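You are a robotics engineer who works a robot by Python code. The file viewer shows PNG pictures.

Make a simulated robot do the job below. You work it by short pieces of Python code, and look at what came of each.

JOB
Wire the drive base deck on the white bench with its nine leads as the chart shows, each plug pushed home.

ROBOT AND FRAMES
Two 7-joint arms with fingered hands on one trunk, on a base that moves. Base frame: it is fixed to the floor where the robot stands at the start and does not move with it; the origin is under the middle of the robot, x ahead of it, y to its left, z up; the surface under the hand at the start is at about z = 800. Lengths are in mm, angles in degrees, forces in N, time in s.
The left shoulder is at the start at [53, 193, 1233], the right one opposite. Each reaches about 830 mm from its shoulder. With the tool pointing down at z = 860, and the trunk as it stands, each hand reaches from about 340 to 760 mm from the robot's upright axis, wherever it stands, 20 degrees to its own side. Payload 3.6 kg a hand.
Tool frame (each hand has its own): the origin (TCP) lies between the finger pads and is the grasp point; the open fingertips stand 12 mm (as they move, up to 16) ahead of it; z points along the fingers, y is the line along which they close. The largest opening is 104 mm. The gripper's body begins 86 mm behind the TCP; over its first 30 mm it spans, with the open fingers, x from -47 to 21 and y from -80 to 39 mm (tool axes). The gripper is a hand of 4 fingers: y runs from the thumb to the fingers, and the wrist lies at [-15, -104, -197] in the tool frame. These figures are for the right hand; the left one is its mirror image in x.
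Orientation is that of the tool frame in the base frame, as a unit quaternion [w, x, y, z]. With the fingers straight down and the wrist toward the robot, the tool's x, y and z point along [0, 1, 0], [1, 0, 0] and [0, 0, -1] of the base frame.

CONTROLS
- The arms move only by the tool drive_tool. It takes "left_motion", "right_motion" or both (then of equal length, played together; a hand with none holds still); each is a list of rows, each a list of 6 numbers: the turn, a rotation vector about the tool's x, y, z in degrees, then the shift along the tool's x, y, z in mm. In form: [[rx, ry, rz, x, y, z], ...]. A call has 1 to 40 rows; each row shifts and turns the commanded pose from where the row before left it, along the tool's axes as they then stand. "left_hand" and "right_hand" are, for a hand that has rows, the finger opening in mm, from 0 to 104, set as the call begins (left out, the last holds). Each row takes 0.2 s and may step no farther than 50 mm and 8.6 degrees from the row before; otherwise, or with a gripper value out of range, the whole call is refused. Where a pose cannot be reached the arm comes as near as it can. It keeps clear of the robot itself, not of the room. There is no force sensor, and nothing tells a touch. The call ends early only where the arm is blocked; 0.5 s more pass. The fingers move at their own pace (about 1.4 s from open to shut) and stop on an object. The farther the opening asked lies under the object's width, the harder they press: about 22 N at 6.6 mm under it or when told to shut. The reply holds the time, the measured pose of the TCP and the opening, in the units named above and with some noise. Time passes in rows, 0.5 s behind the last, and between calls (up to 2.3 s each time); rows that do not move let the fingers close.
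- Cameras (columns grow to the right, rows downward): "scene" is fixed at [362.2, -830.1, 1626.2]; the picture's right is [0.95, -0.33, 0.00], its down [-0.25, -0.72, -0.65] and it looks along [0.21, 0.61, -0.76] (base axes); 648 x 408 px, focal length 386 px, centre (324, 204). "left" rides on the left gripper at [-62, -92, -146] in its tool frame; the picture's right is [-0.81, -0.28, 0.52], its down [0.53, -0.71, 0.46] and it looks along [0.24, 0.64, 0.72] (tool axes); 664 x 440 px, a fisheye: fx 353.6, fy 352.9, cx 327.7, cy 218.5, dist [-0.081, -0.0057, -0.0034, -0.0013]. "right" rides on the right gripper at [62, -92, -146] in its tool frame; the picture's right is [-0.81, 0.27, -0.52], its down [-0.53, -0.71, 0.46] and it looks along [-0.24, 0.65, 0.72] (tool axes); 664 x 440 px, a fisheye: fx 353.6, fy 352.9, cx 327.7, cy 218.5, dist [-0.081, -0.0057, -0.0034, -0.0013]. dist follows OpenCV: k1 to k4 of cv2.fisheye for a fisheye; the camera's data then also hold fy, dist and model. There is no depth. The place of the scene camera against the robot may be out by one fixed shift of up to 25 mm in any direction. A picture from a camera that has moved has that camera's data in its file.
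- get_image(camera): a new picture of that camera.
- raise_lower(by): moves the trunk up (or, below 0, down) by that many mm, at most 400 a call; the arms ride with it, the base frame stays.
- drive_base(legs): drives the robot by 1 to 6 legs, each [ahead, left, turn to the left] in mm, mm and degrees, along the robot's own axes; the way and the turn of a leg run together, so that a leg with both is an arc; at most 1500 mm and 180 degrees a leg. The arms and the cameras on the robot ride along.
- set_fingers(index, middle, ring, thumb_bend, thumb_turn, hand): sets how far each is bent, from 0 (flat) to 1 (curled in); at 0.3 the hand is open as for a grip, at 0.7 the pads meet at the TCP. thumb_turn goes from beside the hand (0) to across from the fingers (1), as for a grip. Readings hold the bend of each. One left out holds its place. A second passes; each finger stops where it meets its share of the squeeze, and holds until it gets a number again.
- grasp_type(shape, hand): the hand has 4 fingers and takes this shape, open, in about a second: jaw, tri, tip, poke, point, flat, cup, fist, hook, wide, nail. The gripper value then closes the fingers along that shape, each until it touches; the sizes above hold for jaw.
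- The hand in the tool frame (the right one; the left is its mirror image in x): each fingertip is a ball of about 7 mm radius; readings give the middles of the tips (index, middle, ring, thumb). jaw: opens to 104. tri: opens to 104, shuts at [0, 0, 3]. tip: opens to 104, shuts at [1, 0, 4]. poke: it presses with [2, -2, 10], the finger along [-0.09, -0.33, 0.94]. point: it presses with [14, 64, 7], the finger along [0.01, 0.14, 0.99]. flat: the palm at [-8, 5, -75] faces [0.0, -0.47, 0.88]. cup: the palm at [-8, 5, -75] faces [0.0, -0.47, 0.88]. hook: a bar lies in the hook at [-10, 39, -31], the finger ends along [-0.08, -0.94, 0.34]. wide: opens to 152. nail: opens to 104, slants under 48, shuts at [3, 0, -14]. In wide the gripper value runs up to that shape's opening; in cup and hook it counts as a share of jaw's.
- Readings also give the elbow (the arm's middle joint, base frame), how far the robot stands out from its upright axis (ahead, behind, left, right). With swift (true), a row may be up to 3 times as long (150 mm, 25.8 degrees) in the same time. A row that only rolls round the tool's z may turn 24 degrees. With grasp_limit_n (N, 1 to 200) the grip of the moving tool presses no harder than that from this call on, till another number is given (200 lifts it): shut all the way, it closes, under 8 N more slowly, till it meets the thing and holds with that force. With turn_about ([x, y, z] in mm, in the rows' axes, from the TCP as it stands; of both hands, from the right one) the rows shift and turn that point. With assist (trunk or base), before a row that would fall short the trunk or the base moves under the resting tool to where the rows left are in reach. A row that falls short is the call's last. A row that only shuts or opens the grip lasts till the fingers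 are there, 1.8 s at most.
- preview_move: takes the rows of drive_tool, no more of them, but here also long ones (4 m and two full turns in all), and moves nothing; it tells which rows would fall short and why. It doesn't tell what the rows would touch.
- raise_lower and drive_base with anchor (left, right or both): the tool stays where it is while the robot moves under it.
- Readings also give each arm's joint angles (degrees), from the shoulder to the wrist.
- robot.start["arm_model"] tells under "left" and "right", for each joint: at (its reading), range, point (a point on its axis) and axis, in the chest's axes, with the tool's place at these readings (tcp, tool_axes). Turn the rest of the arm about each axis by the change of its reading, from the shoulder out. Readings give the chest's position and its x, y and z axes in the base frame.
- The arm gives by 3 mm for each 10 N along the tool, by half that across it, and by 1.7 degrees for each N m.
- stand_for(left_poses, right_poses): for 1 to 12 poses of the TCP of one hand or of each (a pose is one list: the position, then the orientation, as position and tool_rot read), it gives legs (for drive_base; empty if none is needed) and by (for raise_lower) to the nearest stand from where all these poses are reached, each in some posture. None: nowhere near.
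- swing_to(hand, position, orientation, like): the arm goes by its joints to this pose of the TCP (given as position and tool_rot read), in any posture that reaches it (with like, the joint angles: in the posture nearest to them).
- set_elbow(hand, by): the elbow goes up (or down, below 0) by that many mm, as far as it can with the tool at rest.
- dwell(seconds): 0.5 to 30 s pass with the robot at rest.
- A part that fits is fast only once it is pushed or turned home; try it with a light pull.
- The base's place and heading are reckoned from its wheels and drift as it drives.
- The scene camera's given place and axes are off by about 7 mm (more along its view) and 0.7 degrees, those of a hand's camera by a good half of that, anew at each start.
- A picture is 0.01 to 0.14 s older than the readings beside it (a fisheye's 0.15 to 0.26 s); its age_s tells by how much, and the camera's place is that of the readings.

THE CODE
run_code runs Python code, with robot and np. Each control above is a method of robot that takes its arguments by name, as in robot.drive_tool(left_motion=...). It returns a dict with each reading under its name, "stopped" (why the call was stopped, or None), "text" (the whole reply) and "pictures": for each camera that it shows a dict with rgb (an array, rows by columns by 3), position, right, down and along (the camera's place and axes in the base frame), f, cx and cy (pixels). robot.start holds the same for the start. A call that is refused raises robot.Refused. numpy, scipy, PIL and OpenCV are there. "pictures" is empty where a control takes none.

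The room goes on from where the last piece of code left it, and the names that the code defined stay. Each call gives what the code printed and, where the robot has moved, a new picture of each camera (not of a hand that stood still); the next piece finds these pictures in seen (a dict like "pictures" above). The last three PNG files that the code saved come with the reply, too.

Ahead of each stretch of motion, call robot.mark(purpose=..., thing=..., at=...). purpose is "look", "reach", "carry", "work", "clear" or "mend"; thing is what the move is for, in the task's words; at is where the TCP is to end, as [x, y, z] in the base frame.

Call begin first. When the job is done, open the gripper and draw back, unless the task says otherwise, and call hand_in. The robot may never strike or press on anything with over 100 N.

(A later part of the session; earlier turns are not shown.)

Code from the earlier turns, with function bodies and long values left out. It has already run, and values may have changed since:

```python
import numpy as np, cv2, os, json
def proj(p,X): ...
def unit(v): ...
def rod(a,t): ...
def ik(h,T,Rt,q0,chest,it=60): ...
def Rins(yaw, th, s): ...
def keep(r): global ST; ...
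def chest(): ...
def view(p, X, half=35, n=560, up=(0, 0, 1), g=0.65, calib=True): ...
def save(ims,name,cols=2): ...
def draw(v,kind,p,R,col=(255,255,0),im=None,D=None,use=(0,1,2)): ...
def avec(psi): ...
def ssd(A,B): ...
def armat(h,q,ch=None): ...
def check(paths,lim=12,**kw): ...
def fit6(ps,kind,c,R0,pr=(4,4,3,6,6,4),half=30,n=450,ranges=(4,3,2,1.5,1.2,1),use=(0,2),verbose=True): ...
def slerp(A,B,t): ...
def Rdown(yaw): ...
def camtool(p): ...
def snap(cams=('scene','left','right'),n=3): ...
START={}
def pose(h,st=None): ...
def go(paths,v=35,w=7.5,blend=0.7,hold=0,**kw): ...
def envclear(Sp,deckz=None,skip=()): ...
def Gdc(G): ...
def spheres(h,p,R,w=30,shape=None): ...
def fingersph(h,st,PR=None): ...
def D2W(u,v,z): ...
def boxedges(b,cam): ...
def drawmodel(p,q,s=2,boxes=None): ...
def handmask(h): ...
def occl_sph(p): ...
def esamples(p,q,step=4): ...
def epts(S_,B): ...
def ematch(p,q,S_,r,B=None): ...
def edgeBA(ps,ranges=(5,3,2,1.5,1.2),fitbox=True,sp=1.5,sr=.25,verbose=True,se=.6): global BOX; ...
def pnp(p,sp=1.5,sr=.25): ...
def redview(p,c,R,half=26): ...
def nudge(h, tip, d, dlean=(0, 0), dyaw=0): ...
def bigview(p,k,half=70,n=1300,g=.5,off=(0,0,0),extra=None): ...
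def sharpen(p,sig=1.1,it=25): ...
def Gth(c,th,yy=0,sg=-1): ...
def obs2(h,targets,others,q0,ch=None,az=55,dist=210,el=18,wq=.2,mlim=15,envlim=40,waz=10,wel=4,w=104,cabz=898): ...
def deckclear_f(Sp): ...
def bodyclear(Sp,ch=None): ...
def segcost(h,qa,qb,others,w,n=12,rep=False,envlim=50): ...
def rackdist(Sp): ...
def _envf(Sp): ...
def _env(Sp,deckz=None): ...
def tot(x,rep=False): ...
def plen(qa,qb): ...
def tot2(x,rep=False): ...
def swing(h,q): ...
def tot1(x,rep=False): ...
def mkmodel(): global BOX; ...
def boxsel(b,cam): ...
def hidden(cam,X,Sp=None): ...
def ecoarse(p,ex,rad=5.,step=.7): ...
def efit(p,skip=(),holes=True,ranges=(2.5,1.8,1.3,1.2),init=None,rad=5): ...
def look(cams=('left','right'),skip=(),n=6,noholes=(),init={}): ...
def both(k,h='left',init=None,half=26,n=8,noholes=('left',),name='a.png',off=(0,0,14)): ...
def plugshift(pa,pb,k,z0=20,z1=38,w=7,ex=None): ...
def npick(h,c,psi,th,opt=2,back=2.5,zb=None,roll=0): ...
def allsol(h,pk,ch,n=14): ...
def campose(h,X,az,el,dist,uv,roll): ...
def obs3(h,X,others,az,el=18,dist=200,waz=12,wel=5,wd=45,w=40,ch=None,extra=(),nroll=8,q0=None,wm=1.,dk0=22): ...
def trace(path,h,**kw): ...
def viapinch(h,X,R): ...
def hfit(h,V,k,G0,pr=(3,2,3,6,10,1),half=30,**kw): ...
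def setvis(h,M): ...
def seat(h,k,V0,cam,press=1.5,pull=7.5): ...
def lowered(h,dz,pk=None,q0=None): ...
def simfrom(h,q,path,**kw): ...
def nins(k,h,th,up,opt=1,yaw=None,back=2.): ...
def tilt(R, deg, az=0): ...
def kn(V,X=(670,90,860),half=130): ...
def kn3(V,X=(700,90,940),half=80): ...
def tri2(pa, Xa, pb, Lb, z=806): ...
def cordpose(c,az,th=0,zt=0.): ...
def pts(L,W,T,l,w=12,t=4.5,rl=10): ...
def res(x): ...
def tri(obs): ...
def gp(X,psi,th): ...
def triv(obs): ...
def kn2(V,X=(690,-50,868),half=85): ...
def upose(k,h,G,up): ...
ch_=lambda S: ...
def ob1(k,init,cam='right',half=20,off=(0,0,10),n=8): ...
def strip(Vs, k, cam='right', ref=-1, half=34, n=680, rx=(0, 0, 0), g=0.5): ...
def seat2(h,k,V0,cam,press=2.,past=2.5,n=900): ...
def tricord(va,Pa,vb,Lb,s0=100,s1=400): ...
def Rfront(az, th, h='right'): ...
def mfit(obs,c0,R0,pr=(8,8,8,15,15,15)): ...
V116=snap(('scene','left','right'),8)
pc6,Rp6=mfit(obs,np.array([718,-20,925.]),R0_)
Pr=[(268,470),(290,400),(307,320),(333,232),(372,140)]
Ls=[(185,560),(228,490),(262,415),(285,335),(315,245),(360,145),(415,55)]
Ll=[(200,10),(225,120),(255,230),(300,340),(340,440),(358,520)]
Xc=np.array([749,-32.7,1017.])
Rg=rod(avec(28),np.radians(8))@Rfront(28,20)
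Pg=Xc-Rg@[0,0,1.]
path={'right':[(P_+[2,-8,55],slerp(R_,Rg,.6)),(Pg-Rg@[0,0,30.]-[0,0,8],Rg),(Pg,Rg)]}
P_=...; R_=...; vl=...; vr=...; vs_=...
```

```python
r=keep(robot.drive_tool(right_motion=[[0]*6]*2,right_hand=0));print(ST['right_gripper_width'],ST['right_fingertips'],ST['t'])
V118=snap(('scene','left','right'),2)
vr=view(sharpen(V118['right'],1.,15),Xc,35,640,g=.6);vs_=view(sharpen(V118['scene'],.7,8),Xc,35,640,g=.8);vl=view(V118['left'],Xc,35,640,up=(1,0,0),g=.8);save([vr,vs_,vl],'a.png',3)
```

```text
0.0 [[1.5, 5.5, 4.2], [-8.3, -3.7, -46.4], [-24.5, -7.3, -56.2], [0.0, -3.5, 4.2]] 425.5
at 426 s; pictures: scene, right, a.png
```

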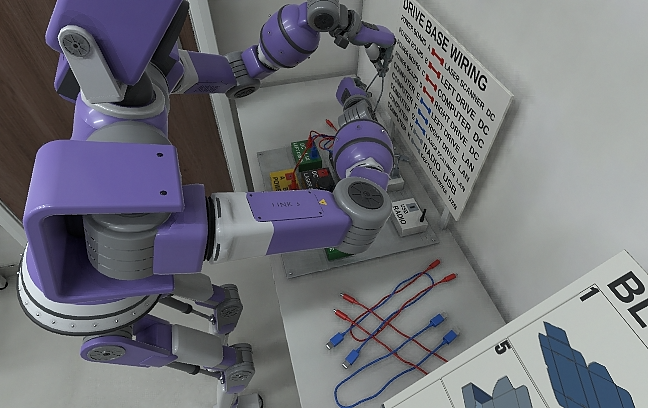

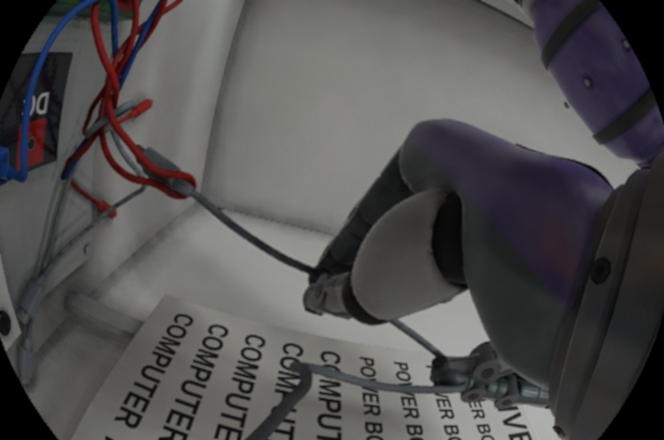

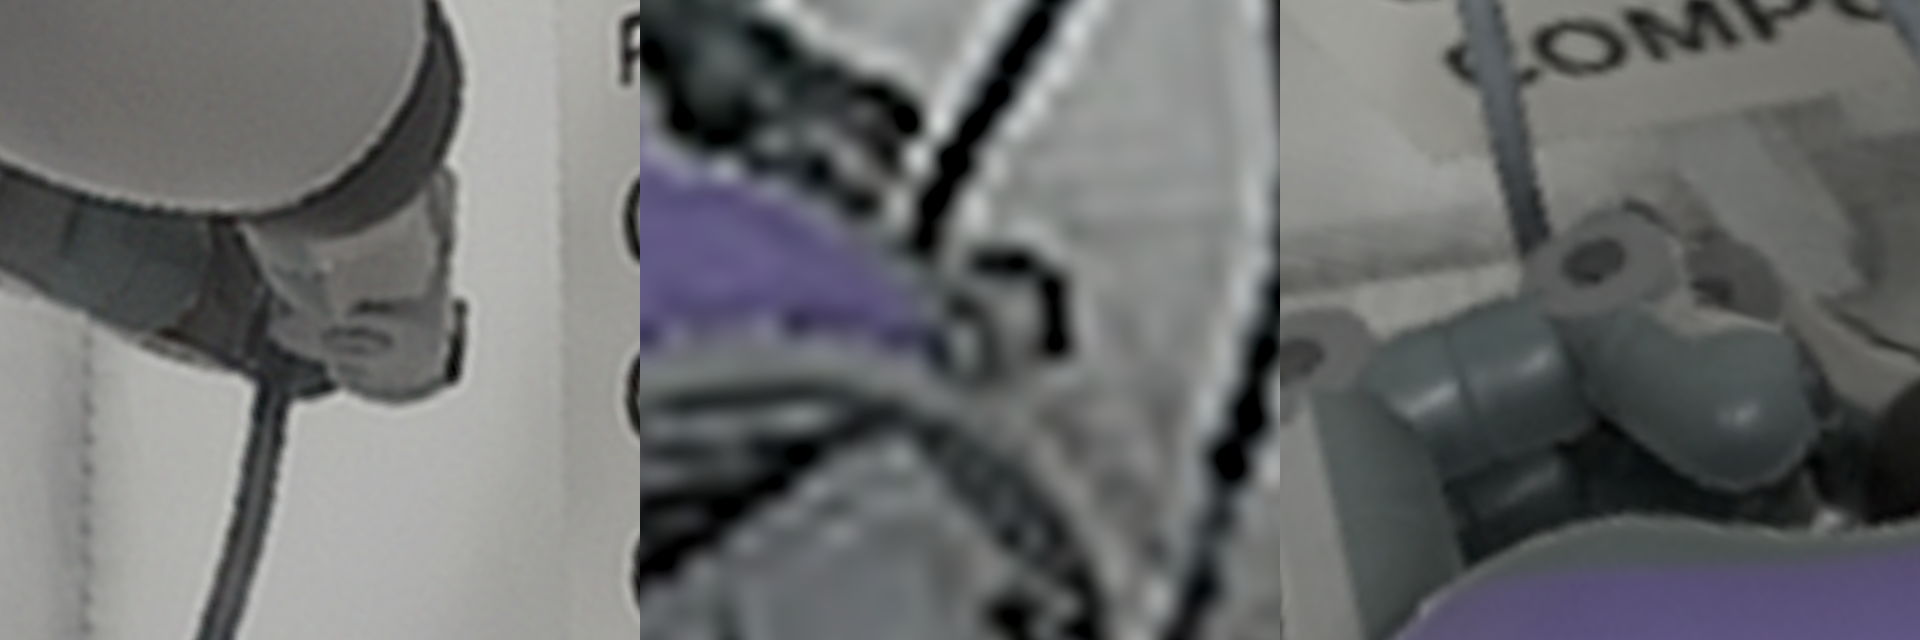

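```python
print(ST['left_fingertips'])
PL,RL=pose('left');path={'left':[(PL+[4,-14,-20],RL)]}
if check(path,v=8,lim=8):
    robot.mark(purpose='clear',thing='grey cord, handed to the right hand',at=(PL+[4,-14,-20]).round().tolist())
    go(path,v=8,hold=2)
    V119=snap(('right',),2);Xm=np.array([735,-30,990.])
    save([view(sharpen(V118['right'],1.,15),Xm,100,800,g=.6),view(sharpen(V119['right'],1.,15),Xm,100,800,g=.6)],'a.png',2)
```

```text
[[-2.0, -2.1, 2.0], [9.3, -2.0, -59.0], [24.9, -4.4, -65.9], [4.1, -2.1, 2.8]]
left max err 0.1 q end [ 66.  35. -22. 109.  28. -88.  29.] elbow [ 438.   66. 1060.] wrist [ 629.  -60. 1237.]
  clear {'left': 250, 'door': 161, 'back': 85, 'chart': 41, 'poster': 574, 'bench': 163, 'deck': 144} q6 max 90 worst elbow y 154
rows 6 between arms 21
left at [ 777.2  -75.7 1072. ] err [-1.  -0.1  1.1] 0.00 deg w 0.3 q [ 66.  35. -22. 109.  28. -88.  29.] elbow [438.4, 66.5, 1059.9] t 427.3
at 427 s; pictures: scene, left, a.png
```

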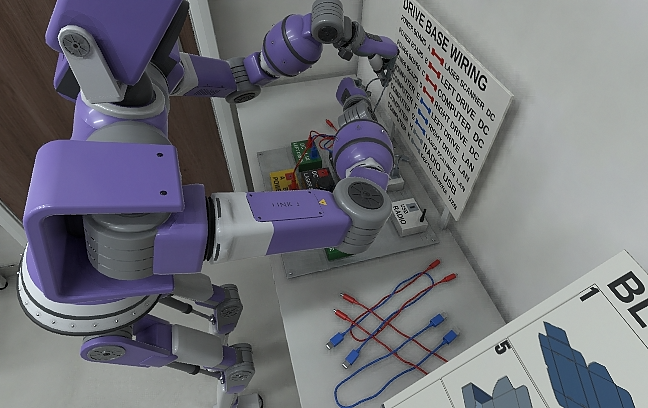

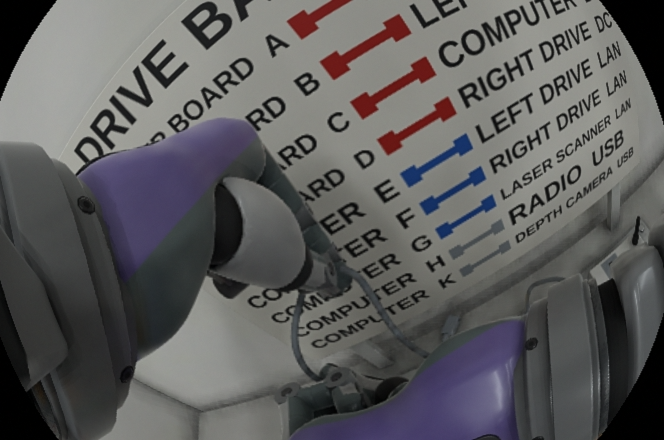

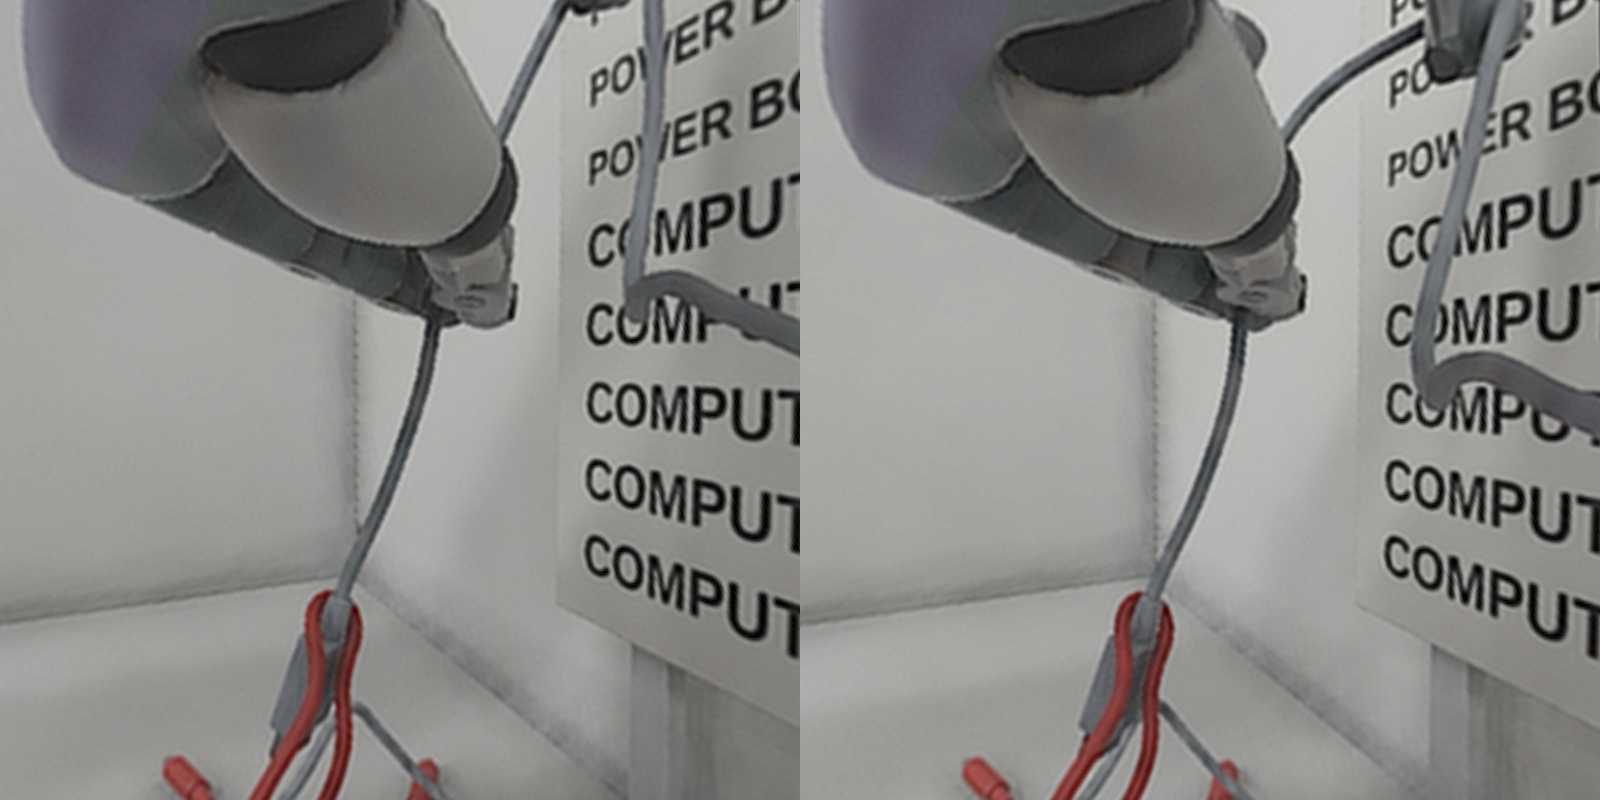

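```python
def graspR(h,Rp,th,sg_y):
    # tool orientation for a width grip (opt1) on a plug with axes Rp; tool y along +-width so that it is nearest to sg_y
    a=Rp[:,0];y=Rp[:,1]*np.sign(Rp[:,1]@sg_y);s=1 if h=='right' else -1
    b=s*np.cross(y,a);t=np.radians(th);z=np.sin(t)*a+np.cos(t)*b;return np.c_[np.cross(y,z),y,z]
print(np.abs(graspR('left',Rdown(10),48,avec(10))-Rins(10,48,-1)).max())
PR,RR=pose('right');ch=chest()
for dz,dp in [(0,(0,0,0)),(12,(8,6,4)),(22,(8,10,4))]:
    RR2=rod([0,0,1],np.radians(dz))@RR;PR2=PR+dp;qr,e,pts=ik('right',PR2,RR2,ST['right_joint angles'],ch,40);SR=np.r_[spheres('right',PR2,RR2,0),armat('right',qr,ch)]
    for th in (45,50):
        Rg=graspR('left',Rp6,th,avec(40));Pg=pc6+np.array(dp)*.6-4*Rp6[:,0]-Rg@[0,0,3.];ql,el,ptl=ik('left',Pg,Rg,[24,47,-6,113,33,-51,75],ch,40);SL=np.r_[spheres('left',Pg,Rg,26),armat('left',ql,ch)]
        print(dz,th,qr.round(),round(e,1),'| left',ql.round(),round(el,1),ptl[3].round(),'gap',round(ssd(SR,SL)),envclear(SL))
```

```text
0.0
0 45 [ 92.   4. -89.  75.  37.  -6. -37.] 0.2 | left [ 36.  42. -13. 115.  23. -78.  84.] 0.0 [ 320.  103. 1008.] gap 0 {'left': 228, 'door': 85, 'back': 158, 'chart': 114, 'poster': 647, 'bench': 112, 'deck': 59}
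0 50 [ 92.   4. -89.  75.  37.  -6. -37.] 0.2 | left [ 41.  42. -17. 114.  23. -83.  82.] 0.0 [ 336.  102. 1014.] gap -4 {'left': 228, 'door': 89, 'back': 156, 'chart': 112, 'poster': 637, 'bench': 112, 'deck': 59}
12 45 [ 111.   -3. -119.   62.   50.   23.  -25.] 0.1 | left [ 37.  43. -13. 114.  24. -78.  83.] 0.0 [ 323.  104. 1010.] gap 7 {'left': 227, 'door': 84, 'back': 153, 'chart': 109, 'poster': 651, 'bench': 114, 'deck': 63}
12 50 [ 111.   -3. -119.   62.   50.   23.  -25.] 0.1 | left [ 41.  43. -17. 112.  24. -83.  82.] 0.0 [ 340.  103. 1017.] gap -1 {'left': 228, 'door': 90, 'back': 151, 'chart': 107, 'poster': 641, 'bench': 114, 'deck': 63}
22 45 [ 112.  -10. -131.   47.   47.   43.  -12.] 0.2 | left [ 37.  43. -13. 114.  24. -77.  83.] 0.0 [ 323.  105. 1011.] gap 14 {'left': 226, 'door': 83, 'back': 153, 'chart': 110, 'poster': 653, 'bench': 114, 'deck': 65}
22 50 [ 112.  -10. -131.   47.   47.   43.  -12.] 0.2 | left [ 41.  43. -17. 112.  24. -83.  82.] 0.0 [ 339.  104. 1017.] gap 5 {'left': 226, 'door': 88, 'back': 151, 'chart': 107, 'poster': 643, 'bench': 114, 'deck': 65}
at 427 s; pictures: none, as the robot has not moved
```

```python
PL,RL=pose('left');PR,RR=pose('right')
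RR2=rod([0,0,1],np.radians(8))@RR;PR2=PR+[10,-18,2]
Rg=Rins(25,52,-1);Pg=pc6+[6,-10,2];Ppre=Pg-Rg@[0,0,75.]+[0,10,0]
w1=(PL+[-4,12,36],RL);w2=(np.array([760,45,1085.]),slerp(RL,Rg,.45))
path={'left':[w1,w2,(Ppre,Rg)],'right':[(PR,RR),(PR2,RR2)]}
print(Ppre);ok=check(path,v=30);trace(path,'left',v=30)
```

```text
[700.41  21.2  981.83]
left max err 0.0 q end [ 30.  34.  16. 112.  49. -75.  40.] elbow [299.  80. 983.] wrist [ 549.   98. 1128.]
  clear {'left': 216, 'door': 85, 'back': 85, 'chart': 42, 'poster': 575, 'bench': 122, 'deck': 115} q6 max 91 worst elbow y 206
right max err 0.3 q end [ 106.    4. -109.   70.   44.   14.  -27.] elbow [ 543. -484. 1186.] wrist [ 680. -250. 1086.]
  clear {'left': 423, 'door': 435, 'back': 122, 'chart': 78, 'poster': 171, 'bench': 171, 'deck': 113} q6 max 14 worst elbow y -494
rows 12 between arms 21
    [ 66.  35. -22. 109.  28. -88.  29.] 0.0 [ 438.   65. 1059.]
    [ 69.  35. -21. 109.  31. -90.  28.] 0.0 [ 444.   69. 1071.]
    [ 65.  39. -13. 108.  37. -89.  28.] 0.0 [ 424.   90. 1070.]
    [ 59.  43.  -3. 103.  45. -85.  28.] 0.0 [ 397.  109. 1064.]
    [ 48.  42.   6. 106.  48. -81.  33.] 0.0 [ 362.  108. 1035.]
    [ 36.  37.  13. 110.  48. -77.  39.] 0.0 [319.  92. 998.]
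    [ 30.  34.  16. 112.  49. -75.  40.] 0.0 [299.  80. 983.]
    [ 30.  34.  16. 112.  49. -75.  40.] 0.0 [299.  80. 983.]
at 427 s; pictures: scene
```

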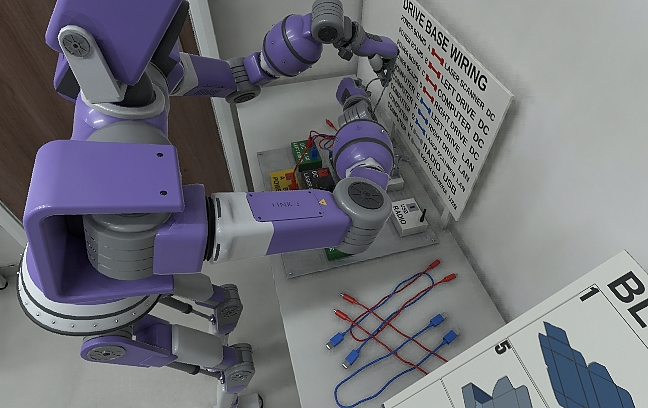

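```python
r=keep(robot.drive_tool(left_motion=[[0]*6]*1,left_hand=28));print(ST['left_fingertips'])
robot.mark(purpose='reach',thing='grey USB plug of the depth camera lead',at=Pg.round().tolist())
go(path,v=30,hold=3)
V120=snap(('scene','left','right'),3);Xg=np.array([720,-28,922.]);print(ST['right_fingertips'])
vr=view(sharpen(V120['right'],1.,15),Xg,45,640,g=.6);vs_=view(sharpen(V120['scene'],.7,8),Xg,45,640,g=.8);vl=view(V120['left'],Xg,45,640,g=.7);save([vr,vs_,vl],'a.png',3)
```

```text
[[0.1, 22.3, 3.4], [9.3, -3.4, -48.2], [25.0, -7.5, -54.1], [0.7, -21.2, 3.0]]
left at [698.5  21.3 983.4] err [-1.91  0.1   1.57] 0.30 deg w 28.0 q [ 31.  34.  16. 112.  48. -76.  40.] elbow [299.9, 76.2, 982.6] t 431.6
right at [ 758.7  -50.5 1019.5] err [0.51 0.68 0.16] 0.19 deg w 0.0 q [ 106.    4. -109.   69.   44.   14.  -26.] elbow [542.8, -481.5, 1187.8] t 431.6
[[2.1, 1.9, 4.3], [-9.4, -1.9, -57.8], [-24.6, -4.4, -65.5], [-2.1, -2.8, 3.0]]
at 432 s; pictures: scene, right, left, a.png
```

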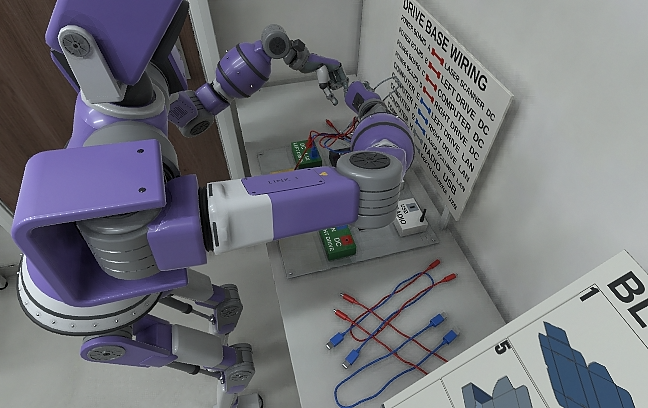

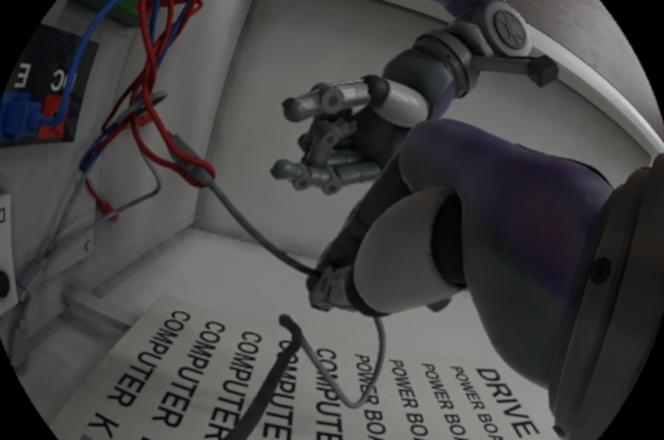

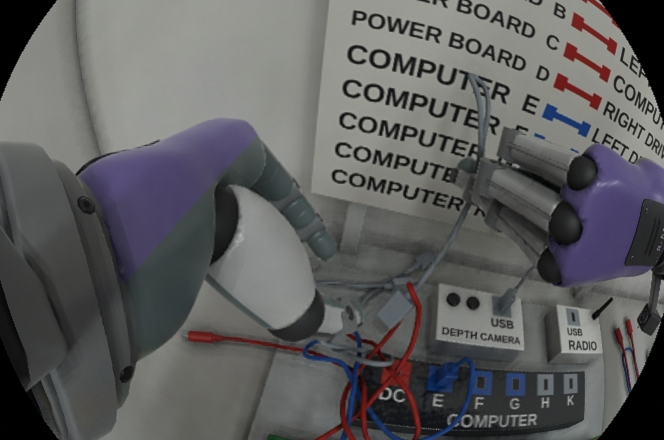

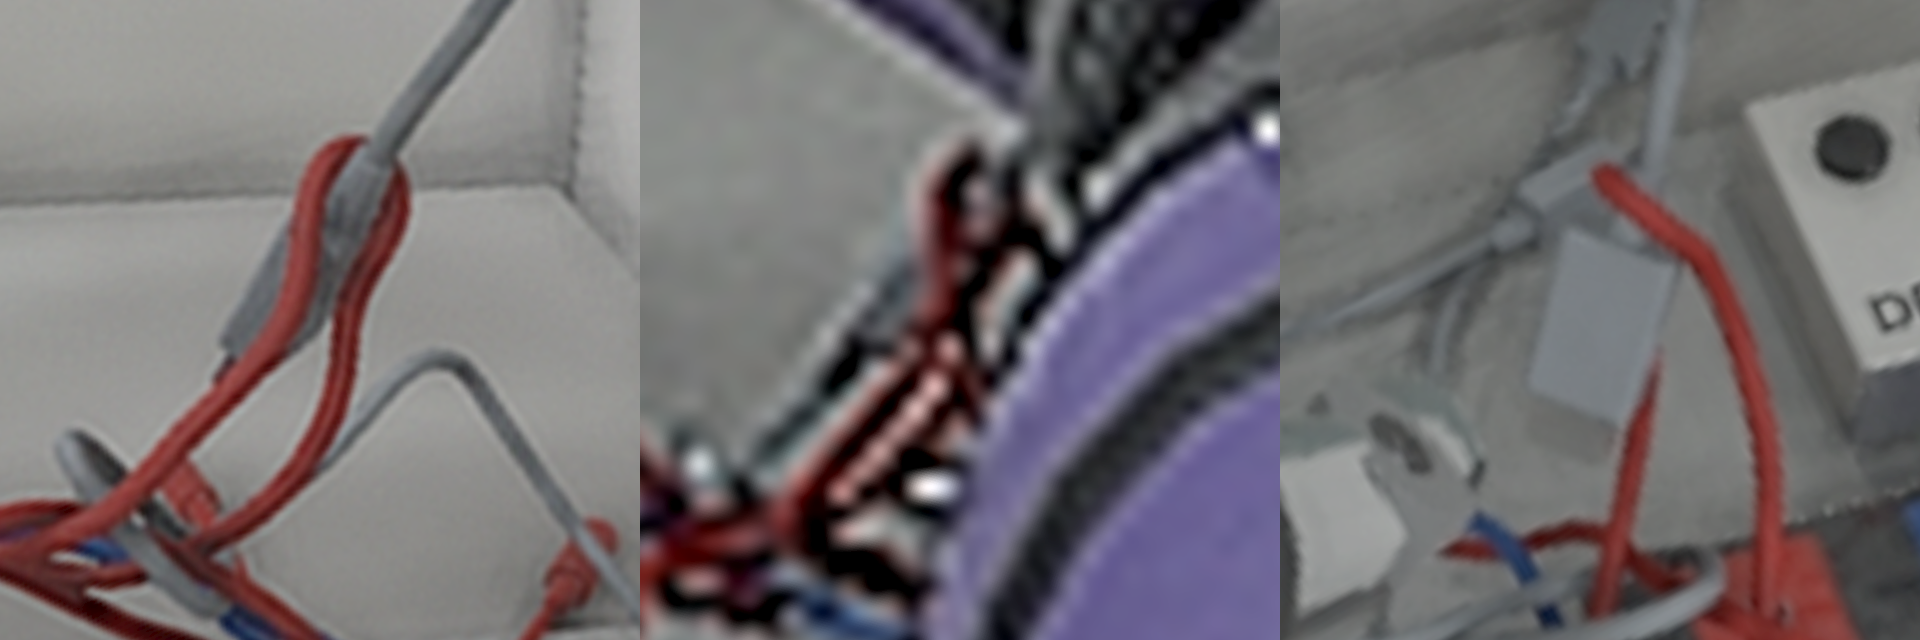

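```python
V120=snap(('left','right'),6)
vr=view(sharpen(V120['right'],1.,15),Xg,45,640,g=.6);vl=view(V120['left'],Xg,45,640,g=.7)
obs=[(vl,(-12.5,7.75,-4),(288,231),4),(vl,(-12.5,-7.75,-4),(393,264),5),(vl,(12.5,7.75,-4),(250,388),4),(vl,(12.5,-7.75,-4),(342,422),4),(vr,(12.5,-7.75,-4),(222,340),8),(vr,(-22,0,0),(375,165),10),(vl,(-22,0,0),(378,180),12)]
a=unit(np.array([-.4,.3,-.85]));y=avec(55);y=unit(y-a*(a@y));R0_=np.c_[a,y,np.cross(a,y)]
pc7,Rp7=mfit(obs,np.array([720,-28,925.]),R0_);print(pc7,Rp7.round(2))
pc7,Rp7,vs,ims=fit6([V120['left'],sharpen(V120['right'],1.,12)],'USB',pc7,Rp7,pr=(2,2,2,4,4,4),half=30,n=640,ranges=(1.5,1.2,1,1));print(pc7,Rp7.round(2));save(ims,'a.png',2)
print(vl['position'],vr['position'])
```

```text
res [-0.5 -0.9  0.4  0.5 -1.4 -0.8  1.5  0.4 -1.2  1.  -0.7  0.7 -1.  -0.6]
[717.14 -27.84 927.2 ] [[-0.35  0.67  0.66]
 [ 0.39  0.74 -0.55]
 [-0.85  0.06 -0.52]]
x [-0.27 -0.39 -0.33 -0.47  1.04  1.26] 
sd [0.04 0.05 0.06 0.3  0.2  0.34] inl [99, 96] med res 0.42
[716.87 -28.23 926.86] [[-0.37  0.68  0.63]
 [ 0.39  0.73 -0.56]
 [-0.84  0.04 -0.54]]
[ 591.24   20.46 1135.51] [ 686.39 -210.91 1001.11]
at 432 s; pictures: a.png
```

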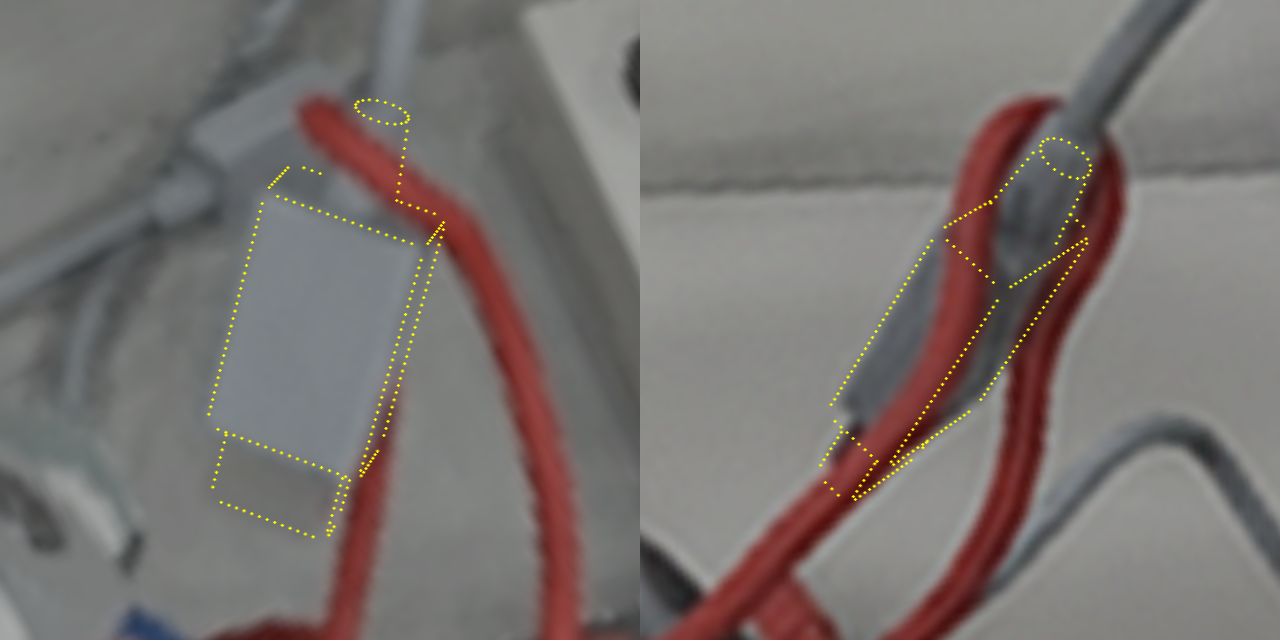

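```python
PR,RR=pose('right');PL,RL=pose('left');ch=chest()
RR2=Rfront(56,16);PR2=np.array([720,-22,1026.])
Rg=Rins(42,44,-1);Xg=np.array([713,-22,930.]);Pg=Xg-Rg@[0,0,3.];Ppre=Pg-Rg@[0,0,50.]
path={'left':[(Ppre,Rg)],'right':[(PR2,RR2)]}
ok=check(path,v=12,w=4);trace(path,'right',v=12,w=4)
check({'left':[(Ppre,Rg),(Pg,Rg)],'right':[(PR2,RR2)]},v=12,w=4)
```

```text
left max err 0.0 q end [ 22.  21.  19. 122.  30. -70.  55.] elbow [262.  20. 942.] wrist [ 508.   50. 1093.]
  clear {'left': 251, 'door': 106, 'back': 166, 'chart': 122, 'poster': 655, 'bench': 117, 'deck': 93} q6 max 75 worst elbow y 207
right max err 0.0 q end [ 113.   -4. -123.   59.   35.   36.  -19.] elbow [ 542. -441. 1218.] wrist [ 703. -234. 1095.]
  clear {'left': 414, 'door': 435, 'back': 122, 'chart': 79, 'poster': 171, 'bench': 173, 'deck': 122} q6 max 36 worst elbow y -494
rows 8 between arms 38
    [ 106.    4. -109.   70.   43.   14.  -27.] 0.0 [ 543. -485. 1186.]
    [ 106.    4. -109.   69.   43.   14.  -26.] 0.0 [ 543. -484. 1187.]
    [ 108.    3. -112.   68.   42.   18.  -25.] 0.0 [ 544. -479. 1194.]
    [ 109.    2. -115.   67.   41.   22.  -23.] 0.0 [ 544. -472. 1202.]
    [ 111.    0. -117.   65.   40.   26.  -22.] 0.0 [ 544. -465. 1208.]
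    [ 112.   -1. -119.   63.   38.   29.  -21.] 0.0 [ 544. -457. 1212.]
    [ 112.   -3. -121.   61.   36.   33.  -20.] 0.0 [ 543. -449. 1216.]
    [ 113.   -4. -122.   59.   35.   36.  -19.] 0.0 [ 542. -442. 1218.]
    [ 113.   -4. -123.   59.   35.   36.  -19.] 0.0 [ 542. -441. 1218.]
    [ 113.   -4. -123.   59.   35.   36.  -19.] 0.0 [ 542. -441. 1218.]
left max err 0.2 q end [ 24.  17.  13. 117.  24. -65.  55.] elbow [272.  -4. 934.] wrist [ 532.   23. 1058.]
  clear {'left': 252, 'door': 106, 'back': 159, 'chart': 116, 'poster': 645, 'bench': 109, 'deck': 60} q6 max 75 worst elbow y 207
right max err 0.1 q end [ 113.   -4. -123.   59.   35.   36.  -19.] elbow [ 542. -441. 1218.] wrist [ 703. -234. 1095.]
  clear {'left': 414, 'door': 435, 'back': 122, 'chart': 78, 'poster': 171, 'bench': 173, 'deck': 122} q6 max 36 worst elbow y -494
rows 11 between arms 28
at 432 s; pictures: scene
```

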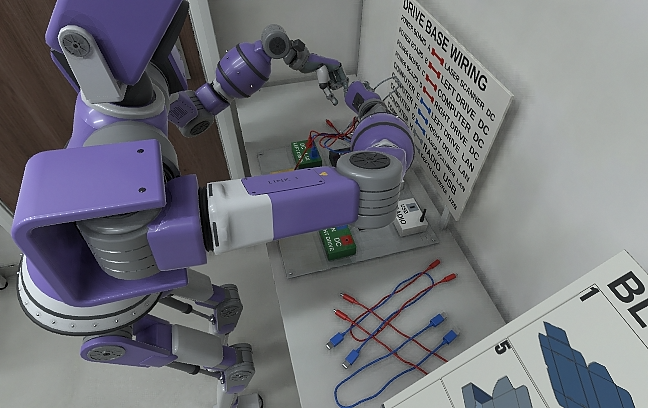

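```python
go(path,v=12,w=4,hold=3)
V121=snap(('left','right'),3);print(ST['right_fingertips']);Xg=np.array([713,-22,930.])
vr=view(sharpen(V121['right'],1.,15),Xg,40,800,g=.6);vl=view(V121['left'],Xg,40,800,g=.7);save([vl,vr],'a.png',2)
```

```text
left at [685.5   6.2 967.9] err [-1.99 -0.13  1.08] 0.37 deg w 28.0 q [ 22.  22.  19. 123.  31. -71.  55.] elbow [260.6, 19.4, 942.5] t 433.9
right at [ 720.   -21.3 1025.1] err [ 0.   0.7 -0.9] 0.41 deg w 0.0 q [ 111.   -3. -119.   59.   29.   35.  -16.] elbow [542.1, -443.7, 1211.8] t 433.9
[[1.8, 0.5, 3.7], [-9.4, -1.9, -57.8], [-24.6, -4.4, -65.5], [-1.7, -2.4, 2.9]]
at 434 s; pictures: scene, right, left, a.png
```

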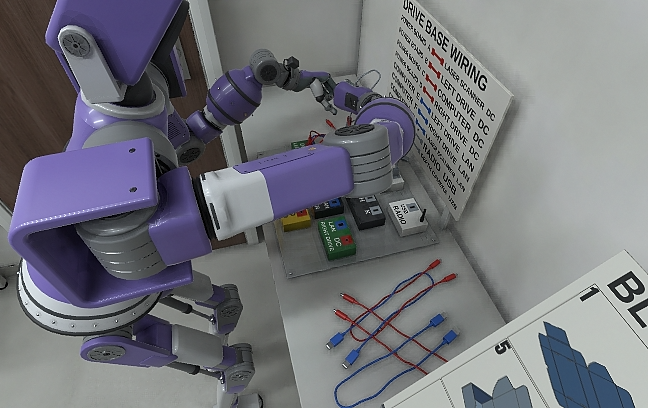

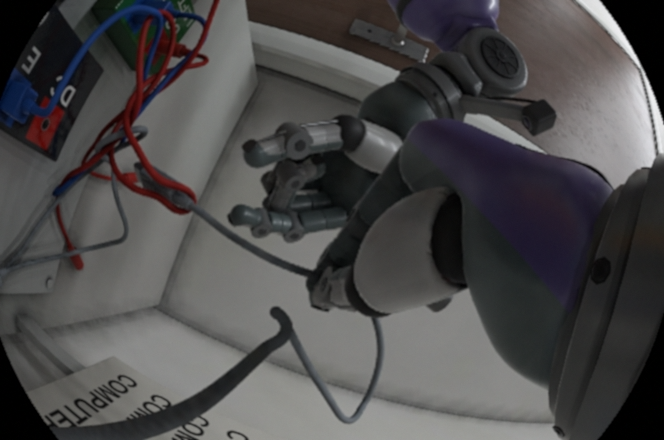

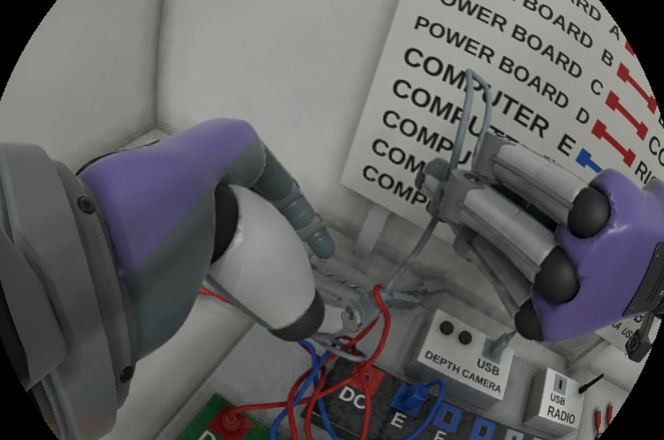

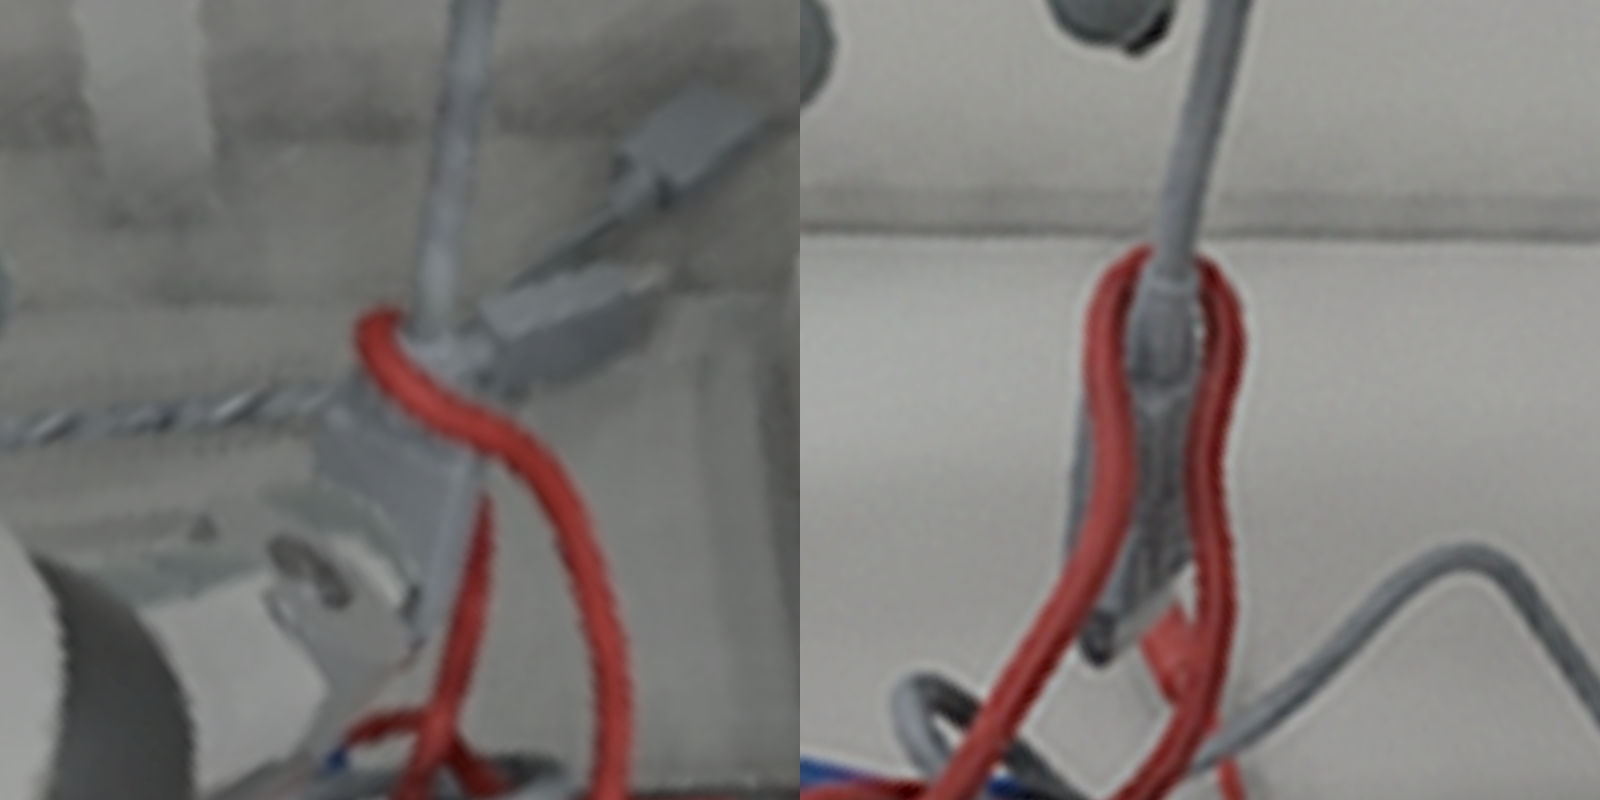

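```python
V121=snap(('left','right'),8)
vr=view(sharpen(V121['right'],1.,15),Xg,40,800,g=.6);vl=view(V121['left'],Xg,40,800,g=.7)
obs=[(vl,(-12.5,7.75,-4),(322,408),8),(vl,(-12.5,-7.75,-4),(452,462),6),(vl,(12.5,-7.75,-4),(412,625),8),(vr,(12.5,-7.75,-4),(266,555),8),(vr,(21,-6,0),(298,658),6),(vr,(12.5,7.75,4),(392,562),8),(vr,(-22,0,0),(370,280),8),(vl,(-22,0,0),(432,345),10)]
a=unit(np.array([-.15,.2,-.95]));y=avec(58);y=unit(y-a*(a@y));R0_=np.c_[a,y,np.cross(a,y)]
pc8,Rp8=mfit(obs,np.array([715,-20,927.]),R0_);print(pc8,Rp8.round(2))
save([draw(v,'USB',pc8,Rp8) for v in (vl,vr)],'a.png',2)
```

```text
res [-0.6 -1.7  0.5  0.6  0.5  1.  -0.8  3.3 -0.8 -0.8  1.8 -1.8 -0.2  0.1 -1.2 -0.9]
[707.55 -20.31 921.66] [[-0.11  0.59  0.8 ]
 [ 0.15  0.8  -0.57]
 [-0.98  0.06 -0.18]]
at 434 s; pictures: a.png
```

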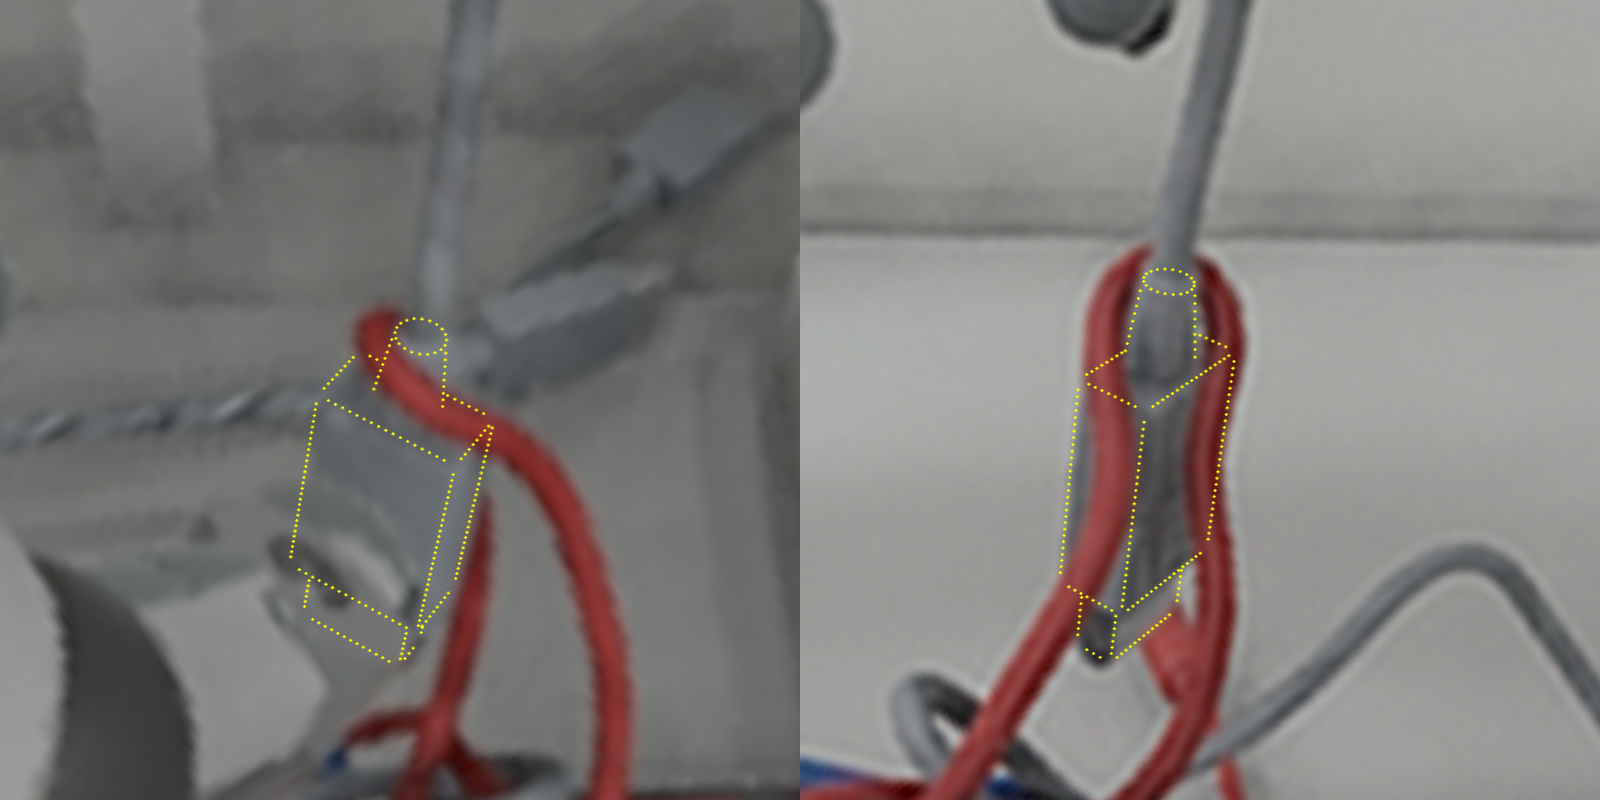

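```python
S_n=tricord(vl,[(420,395),(480,425),(540,470),(580,550),(605,650)],vr,[(330,262),(305,320),(305,380),(312,440),(305,510),(270,590),(220,670),(160,770)]);print(S_n)
print(((S_n[:,:3]-pc8)@Rp8).round(1))
START['left']=camtool(V121['left'])
Rg=graspR('left',Rp8,46,avec(50));Rg=rod(Rp8[:,0],np.radians(5))@Rg;Pg=pc8-3*Rp8[:,0]-Rg@[0,0,3.];print(Rg.round(2))
path={'left':[(Pg-Rg@[0,0,22.],Rg),(Pg,Rg)]}
print(check(path,v=10,w=4))
```

```text
[[704.5 -23.1 941.1   0.9]
 [703.8 -28.8 936.7   0.4]
 [704.2 -35.1 928.3   0.8]
 [700.6 -39.1 919.1   0.5]
 [694.6 -41.4 909.5   1.1]]
[[-19.2  -2.9  -4.3]
 [-15.7  -8.1  -0.8]
 [ -8.4 -13.5   4.6]
 [  0.4 -19.4   5.7]
 [ 10.1 -25.3   3.9]]
[[-0.61  0.66  0.44]
 [ 0.57  0.75 -0.34]
 [-0.55  0.04 -0.83]]
left max err 0.2 q end [ 27.  17.   5. 120.   5. -77.  62.] elbow [291.  -8. 936.] wrist [ 542.  -24. 1079.]
  clear {'left': 306, 'door': 162, 'back': 167, 'chart': 123, 'poster': 635, 'bench': 101, 'deck': 57} q6 max 80 worst elbow y 207
rows 8 between arms 1
NOT OK: every row is in reach
False
at 434 s; pictures: scene
```

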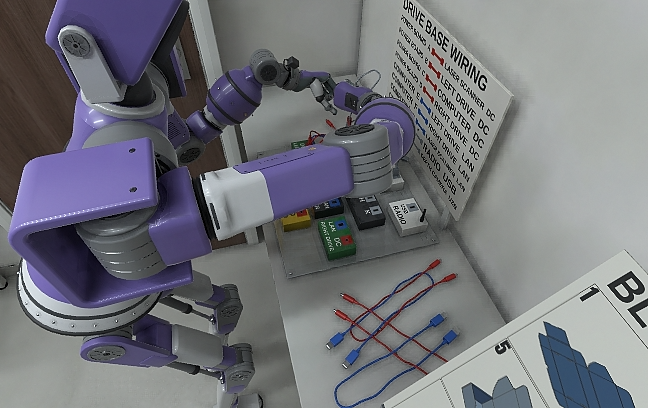

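```python
def closest(A,B,n=3):
    D=np.linalg.norm(A[:,None,:3]-B[None,:,:3],axis=2)-A[:,None,3]-B[None,:,3]
    return [(int(i),int(j),round(D[i,j])) for i,j in zip(*np.unravel_index(np.argsort(D.ravel())[:n],D.shape))]
PR,RR=pose('right');ch=chest()
for daz,dth,dp in [(0,0,(0,0,0)),(0,-12,(0,0,0)),(8,-10,(0,0,0)),(0,15,(0,0,0))]:
    RR2=Rfront(56+daz,16+dth);qr,e,pts=ik('right',PR+dp,RR2,ST['right_joint angles'],ch,40);SR=np.r_[spheres('right',PR+dp,RR2,0),armat('right',qr,ch)]
    for th,tw in ((46,5),(44,8),(48,8)):
        Rg=rod(Rp8[:,0],np.radians(tw))@graspR('left',Rp8,th,avec(50));Pg=pc8+5*Rp8[:,0]-Rg@[0,0,3.];ql,el,ptl=ik('left',Pg,Rg,ST['left_joint angles'],ch,40);SL=np.r_[spheres('left',Pg,Rg,24),armat('left',ql,ch)]
        print(daz,dth,th,tw,qr.round(),closest(SL,SR))
```

```text
0 0 46 5 [ 111.   -3. -119.   59.   29.   35.  -16.] [(13, 9, -1), (10, 5, 19), (13, 10, 24)]
0 0 44 8 [ 111.   -3. -119.   59.   29.   35.  -16.] [(13, 9, 5), (10, 5, 24), (10, 4, 32)]
0 0 48 8 [ 111.   -3. -119.   59.   29.   35.  -16.] [(13, 9, -3), (10, 5, 17), (13, 10, 23)]
0 -12 46 5 [ 102.   -1. -111.   58.   28.   38.  -32.] [(13, 9, 4), (10, 5, 14), (11, 9, 23)]
0 -12 44 8 [ 102.   -1. -111.   58.   28.   38.  -32.] [(13, 9, 9), (10, 5, 20), (10, 4, 30)]
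0 -12 48 8 [ 102.   -1. -111.   58.   28.   38.  -32.] [(13, 9, 3), (10, 5, 13), (11, 9, 22)]
8 -10 46 5 [ 104.   -6. -116.   44.   25.   53.  -23.] [(13, 9, 11), (10, 5, 22), (10, 4, 29)]
8 -10 44 8 [ 104.   -6. -116.   44.   25.   53.  -23.] [(13, 9, 18), (10, 5, 27), (10, 4, 33)]
8 -10 48 8 [ 104.   -6. -116.   44.   25.   53.  -23.] [(13, 9, 10), (10, 5, 20), (10, 4, 26)]
0 15 46 5 [ 121.  -11. -131.   53.   29.   41.    6.] [(13, 9, 4), (10, 5, 25), (13, 10, 27)]
0 15 44 8 [ 121.  -11. -131.   53.   29.   41.    6.] [(13, 9, 8), (10, 5, 30), (9, 1, 33)]
0 15 48 8 [ 121.  -11. -131.   53.   29.   41.    6.] [(13, 9, 1), (10, 5, 23), (13, 10, 25)]
at 434 s; pictures: none, as the robot has not moved
```

```python
RR2=Rfront(63,7)
Rg=rod(Rp8[:,0],np.radians(6))@graspR('left',Rp8,45,avec(50));Pg=pc8+5*Rp8[:,0]-Rg@[0,0,3.];Ppre=Pg-18*Rp8[:,2]+[0,0,3]
path={'left':[(Ppre+[-4,6,10],Rg),(Ppre,Rg)],'right':[(PR+[0,0,2],RR2)]}
if check(path,v=12,w=4,lim=8):
    go(path,v=12,w=4,hold=2,left_hand=26)
    V122=snap(('left','right'),5);print(ST['right_fingertips']);Xg=pc8
    vr=view(sharpen(V122['right'],1.,15),Xg,36,800,g=.6);vl=view(V122['left'],Xg,36,800,g=.7);save([draw(v,'USB',pc8,Rp8) for v in (vl,vr)],'a.png',2)
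```

```text
left max err 0.2 q end [ 24.  18.   8. 122.   9. -75.  60.] elbow [272.  -2. 935.] wrist [ 525.   -7. 1075.]
  clear {'left': 305, 'door': 162, 'back': 182, 'chart': 138, 'poster': 645, 'bench': 112, 'deck': 64} q6 max 76 worst elbow y 207
right max err 0.2 q end [ 105.   -6. -117.   47.   26.   50.  -22.] elbow [ 537. -432. 1178.] wrist [ 725. -242. 1067.]
  clear {'left': 414, 'door': 435, 'back': 105, 'chart': 63, 'poster': 202, 'bench': 159, 'deck': 89} q6 max 50 worst elbow y -465
rows 7 between arms 29
left at [692.   -8.3 926.3] err [ 0.7  -0.15  0.85] 0.48 deg w 25.9 q [ 24.  18.   8. 122.   8. -75.  60.] elbow [273.3, -3.8, 933.5] t 436.0
right at [ 721.1  -21.  1027.9] err [ 1.1  1.  -0.1] 0.23 deg w 0.0 q [ 101.   -4. -106.   46.   11.   49.  -16.] elbow [533.8, -435.6, 1158.5] t 436.0
[[1.8, 0.5, 3.7], [-9.4, -1.9, -57.8], [-24.6, -4.4, -65.5], [-1.7, -2.4, 2.9]]
at 436 s; pictures: scene, right, left, a.png
```

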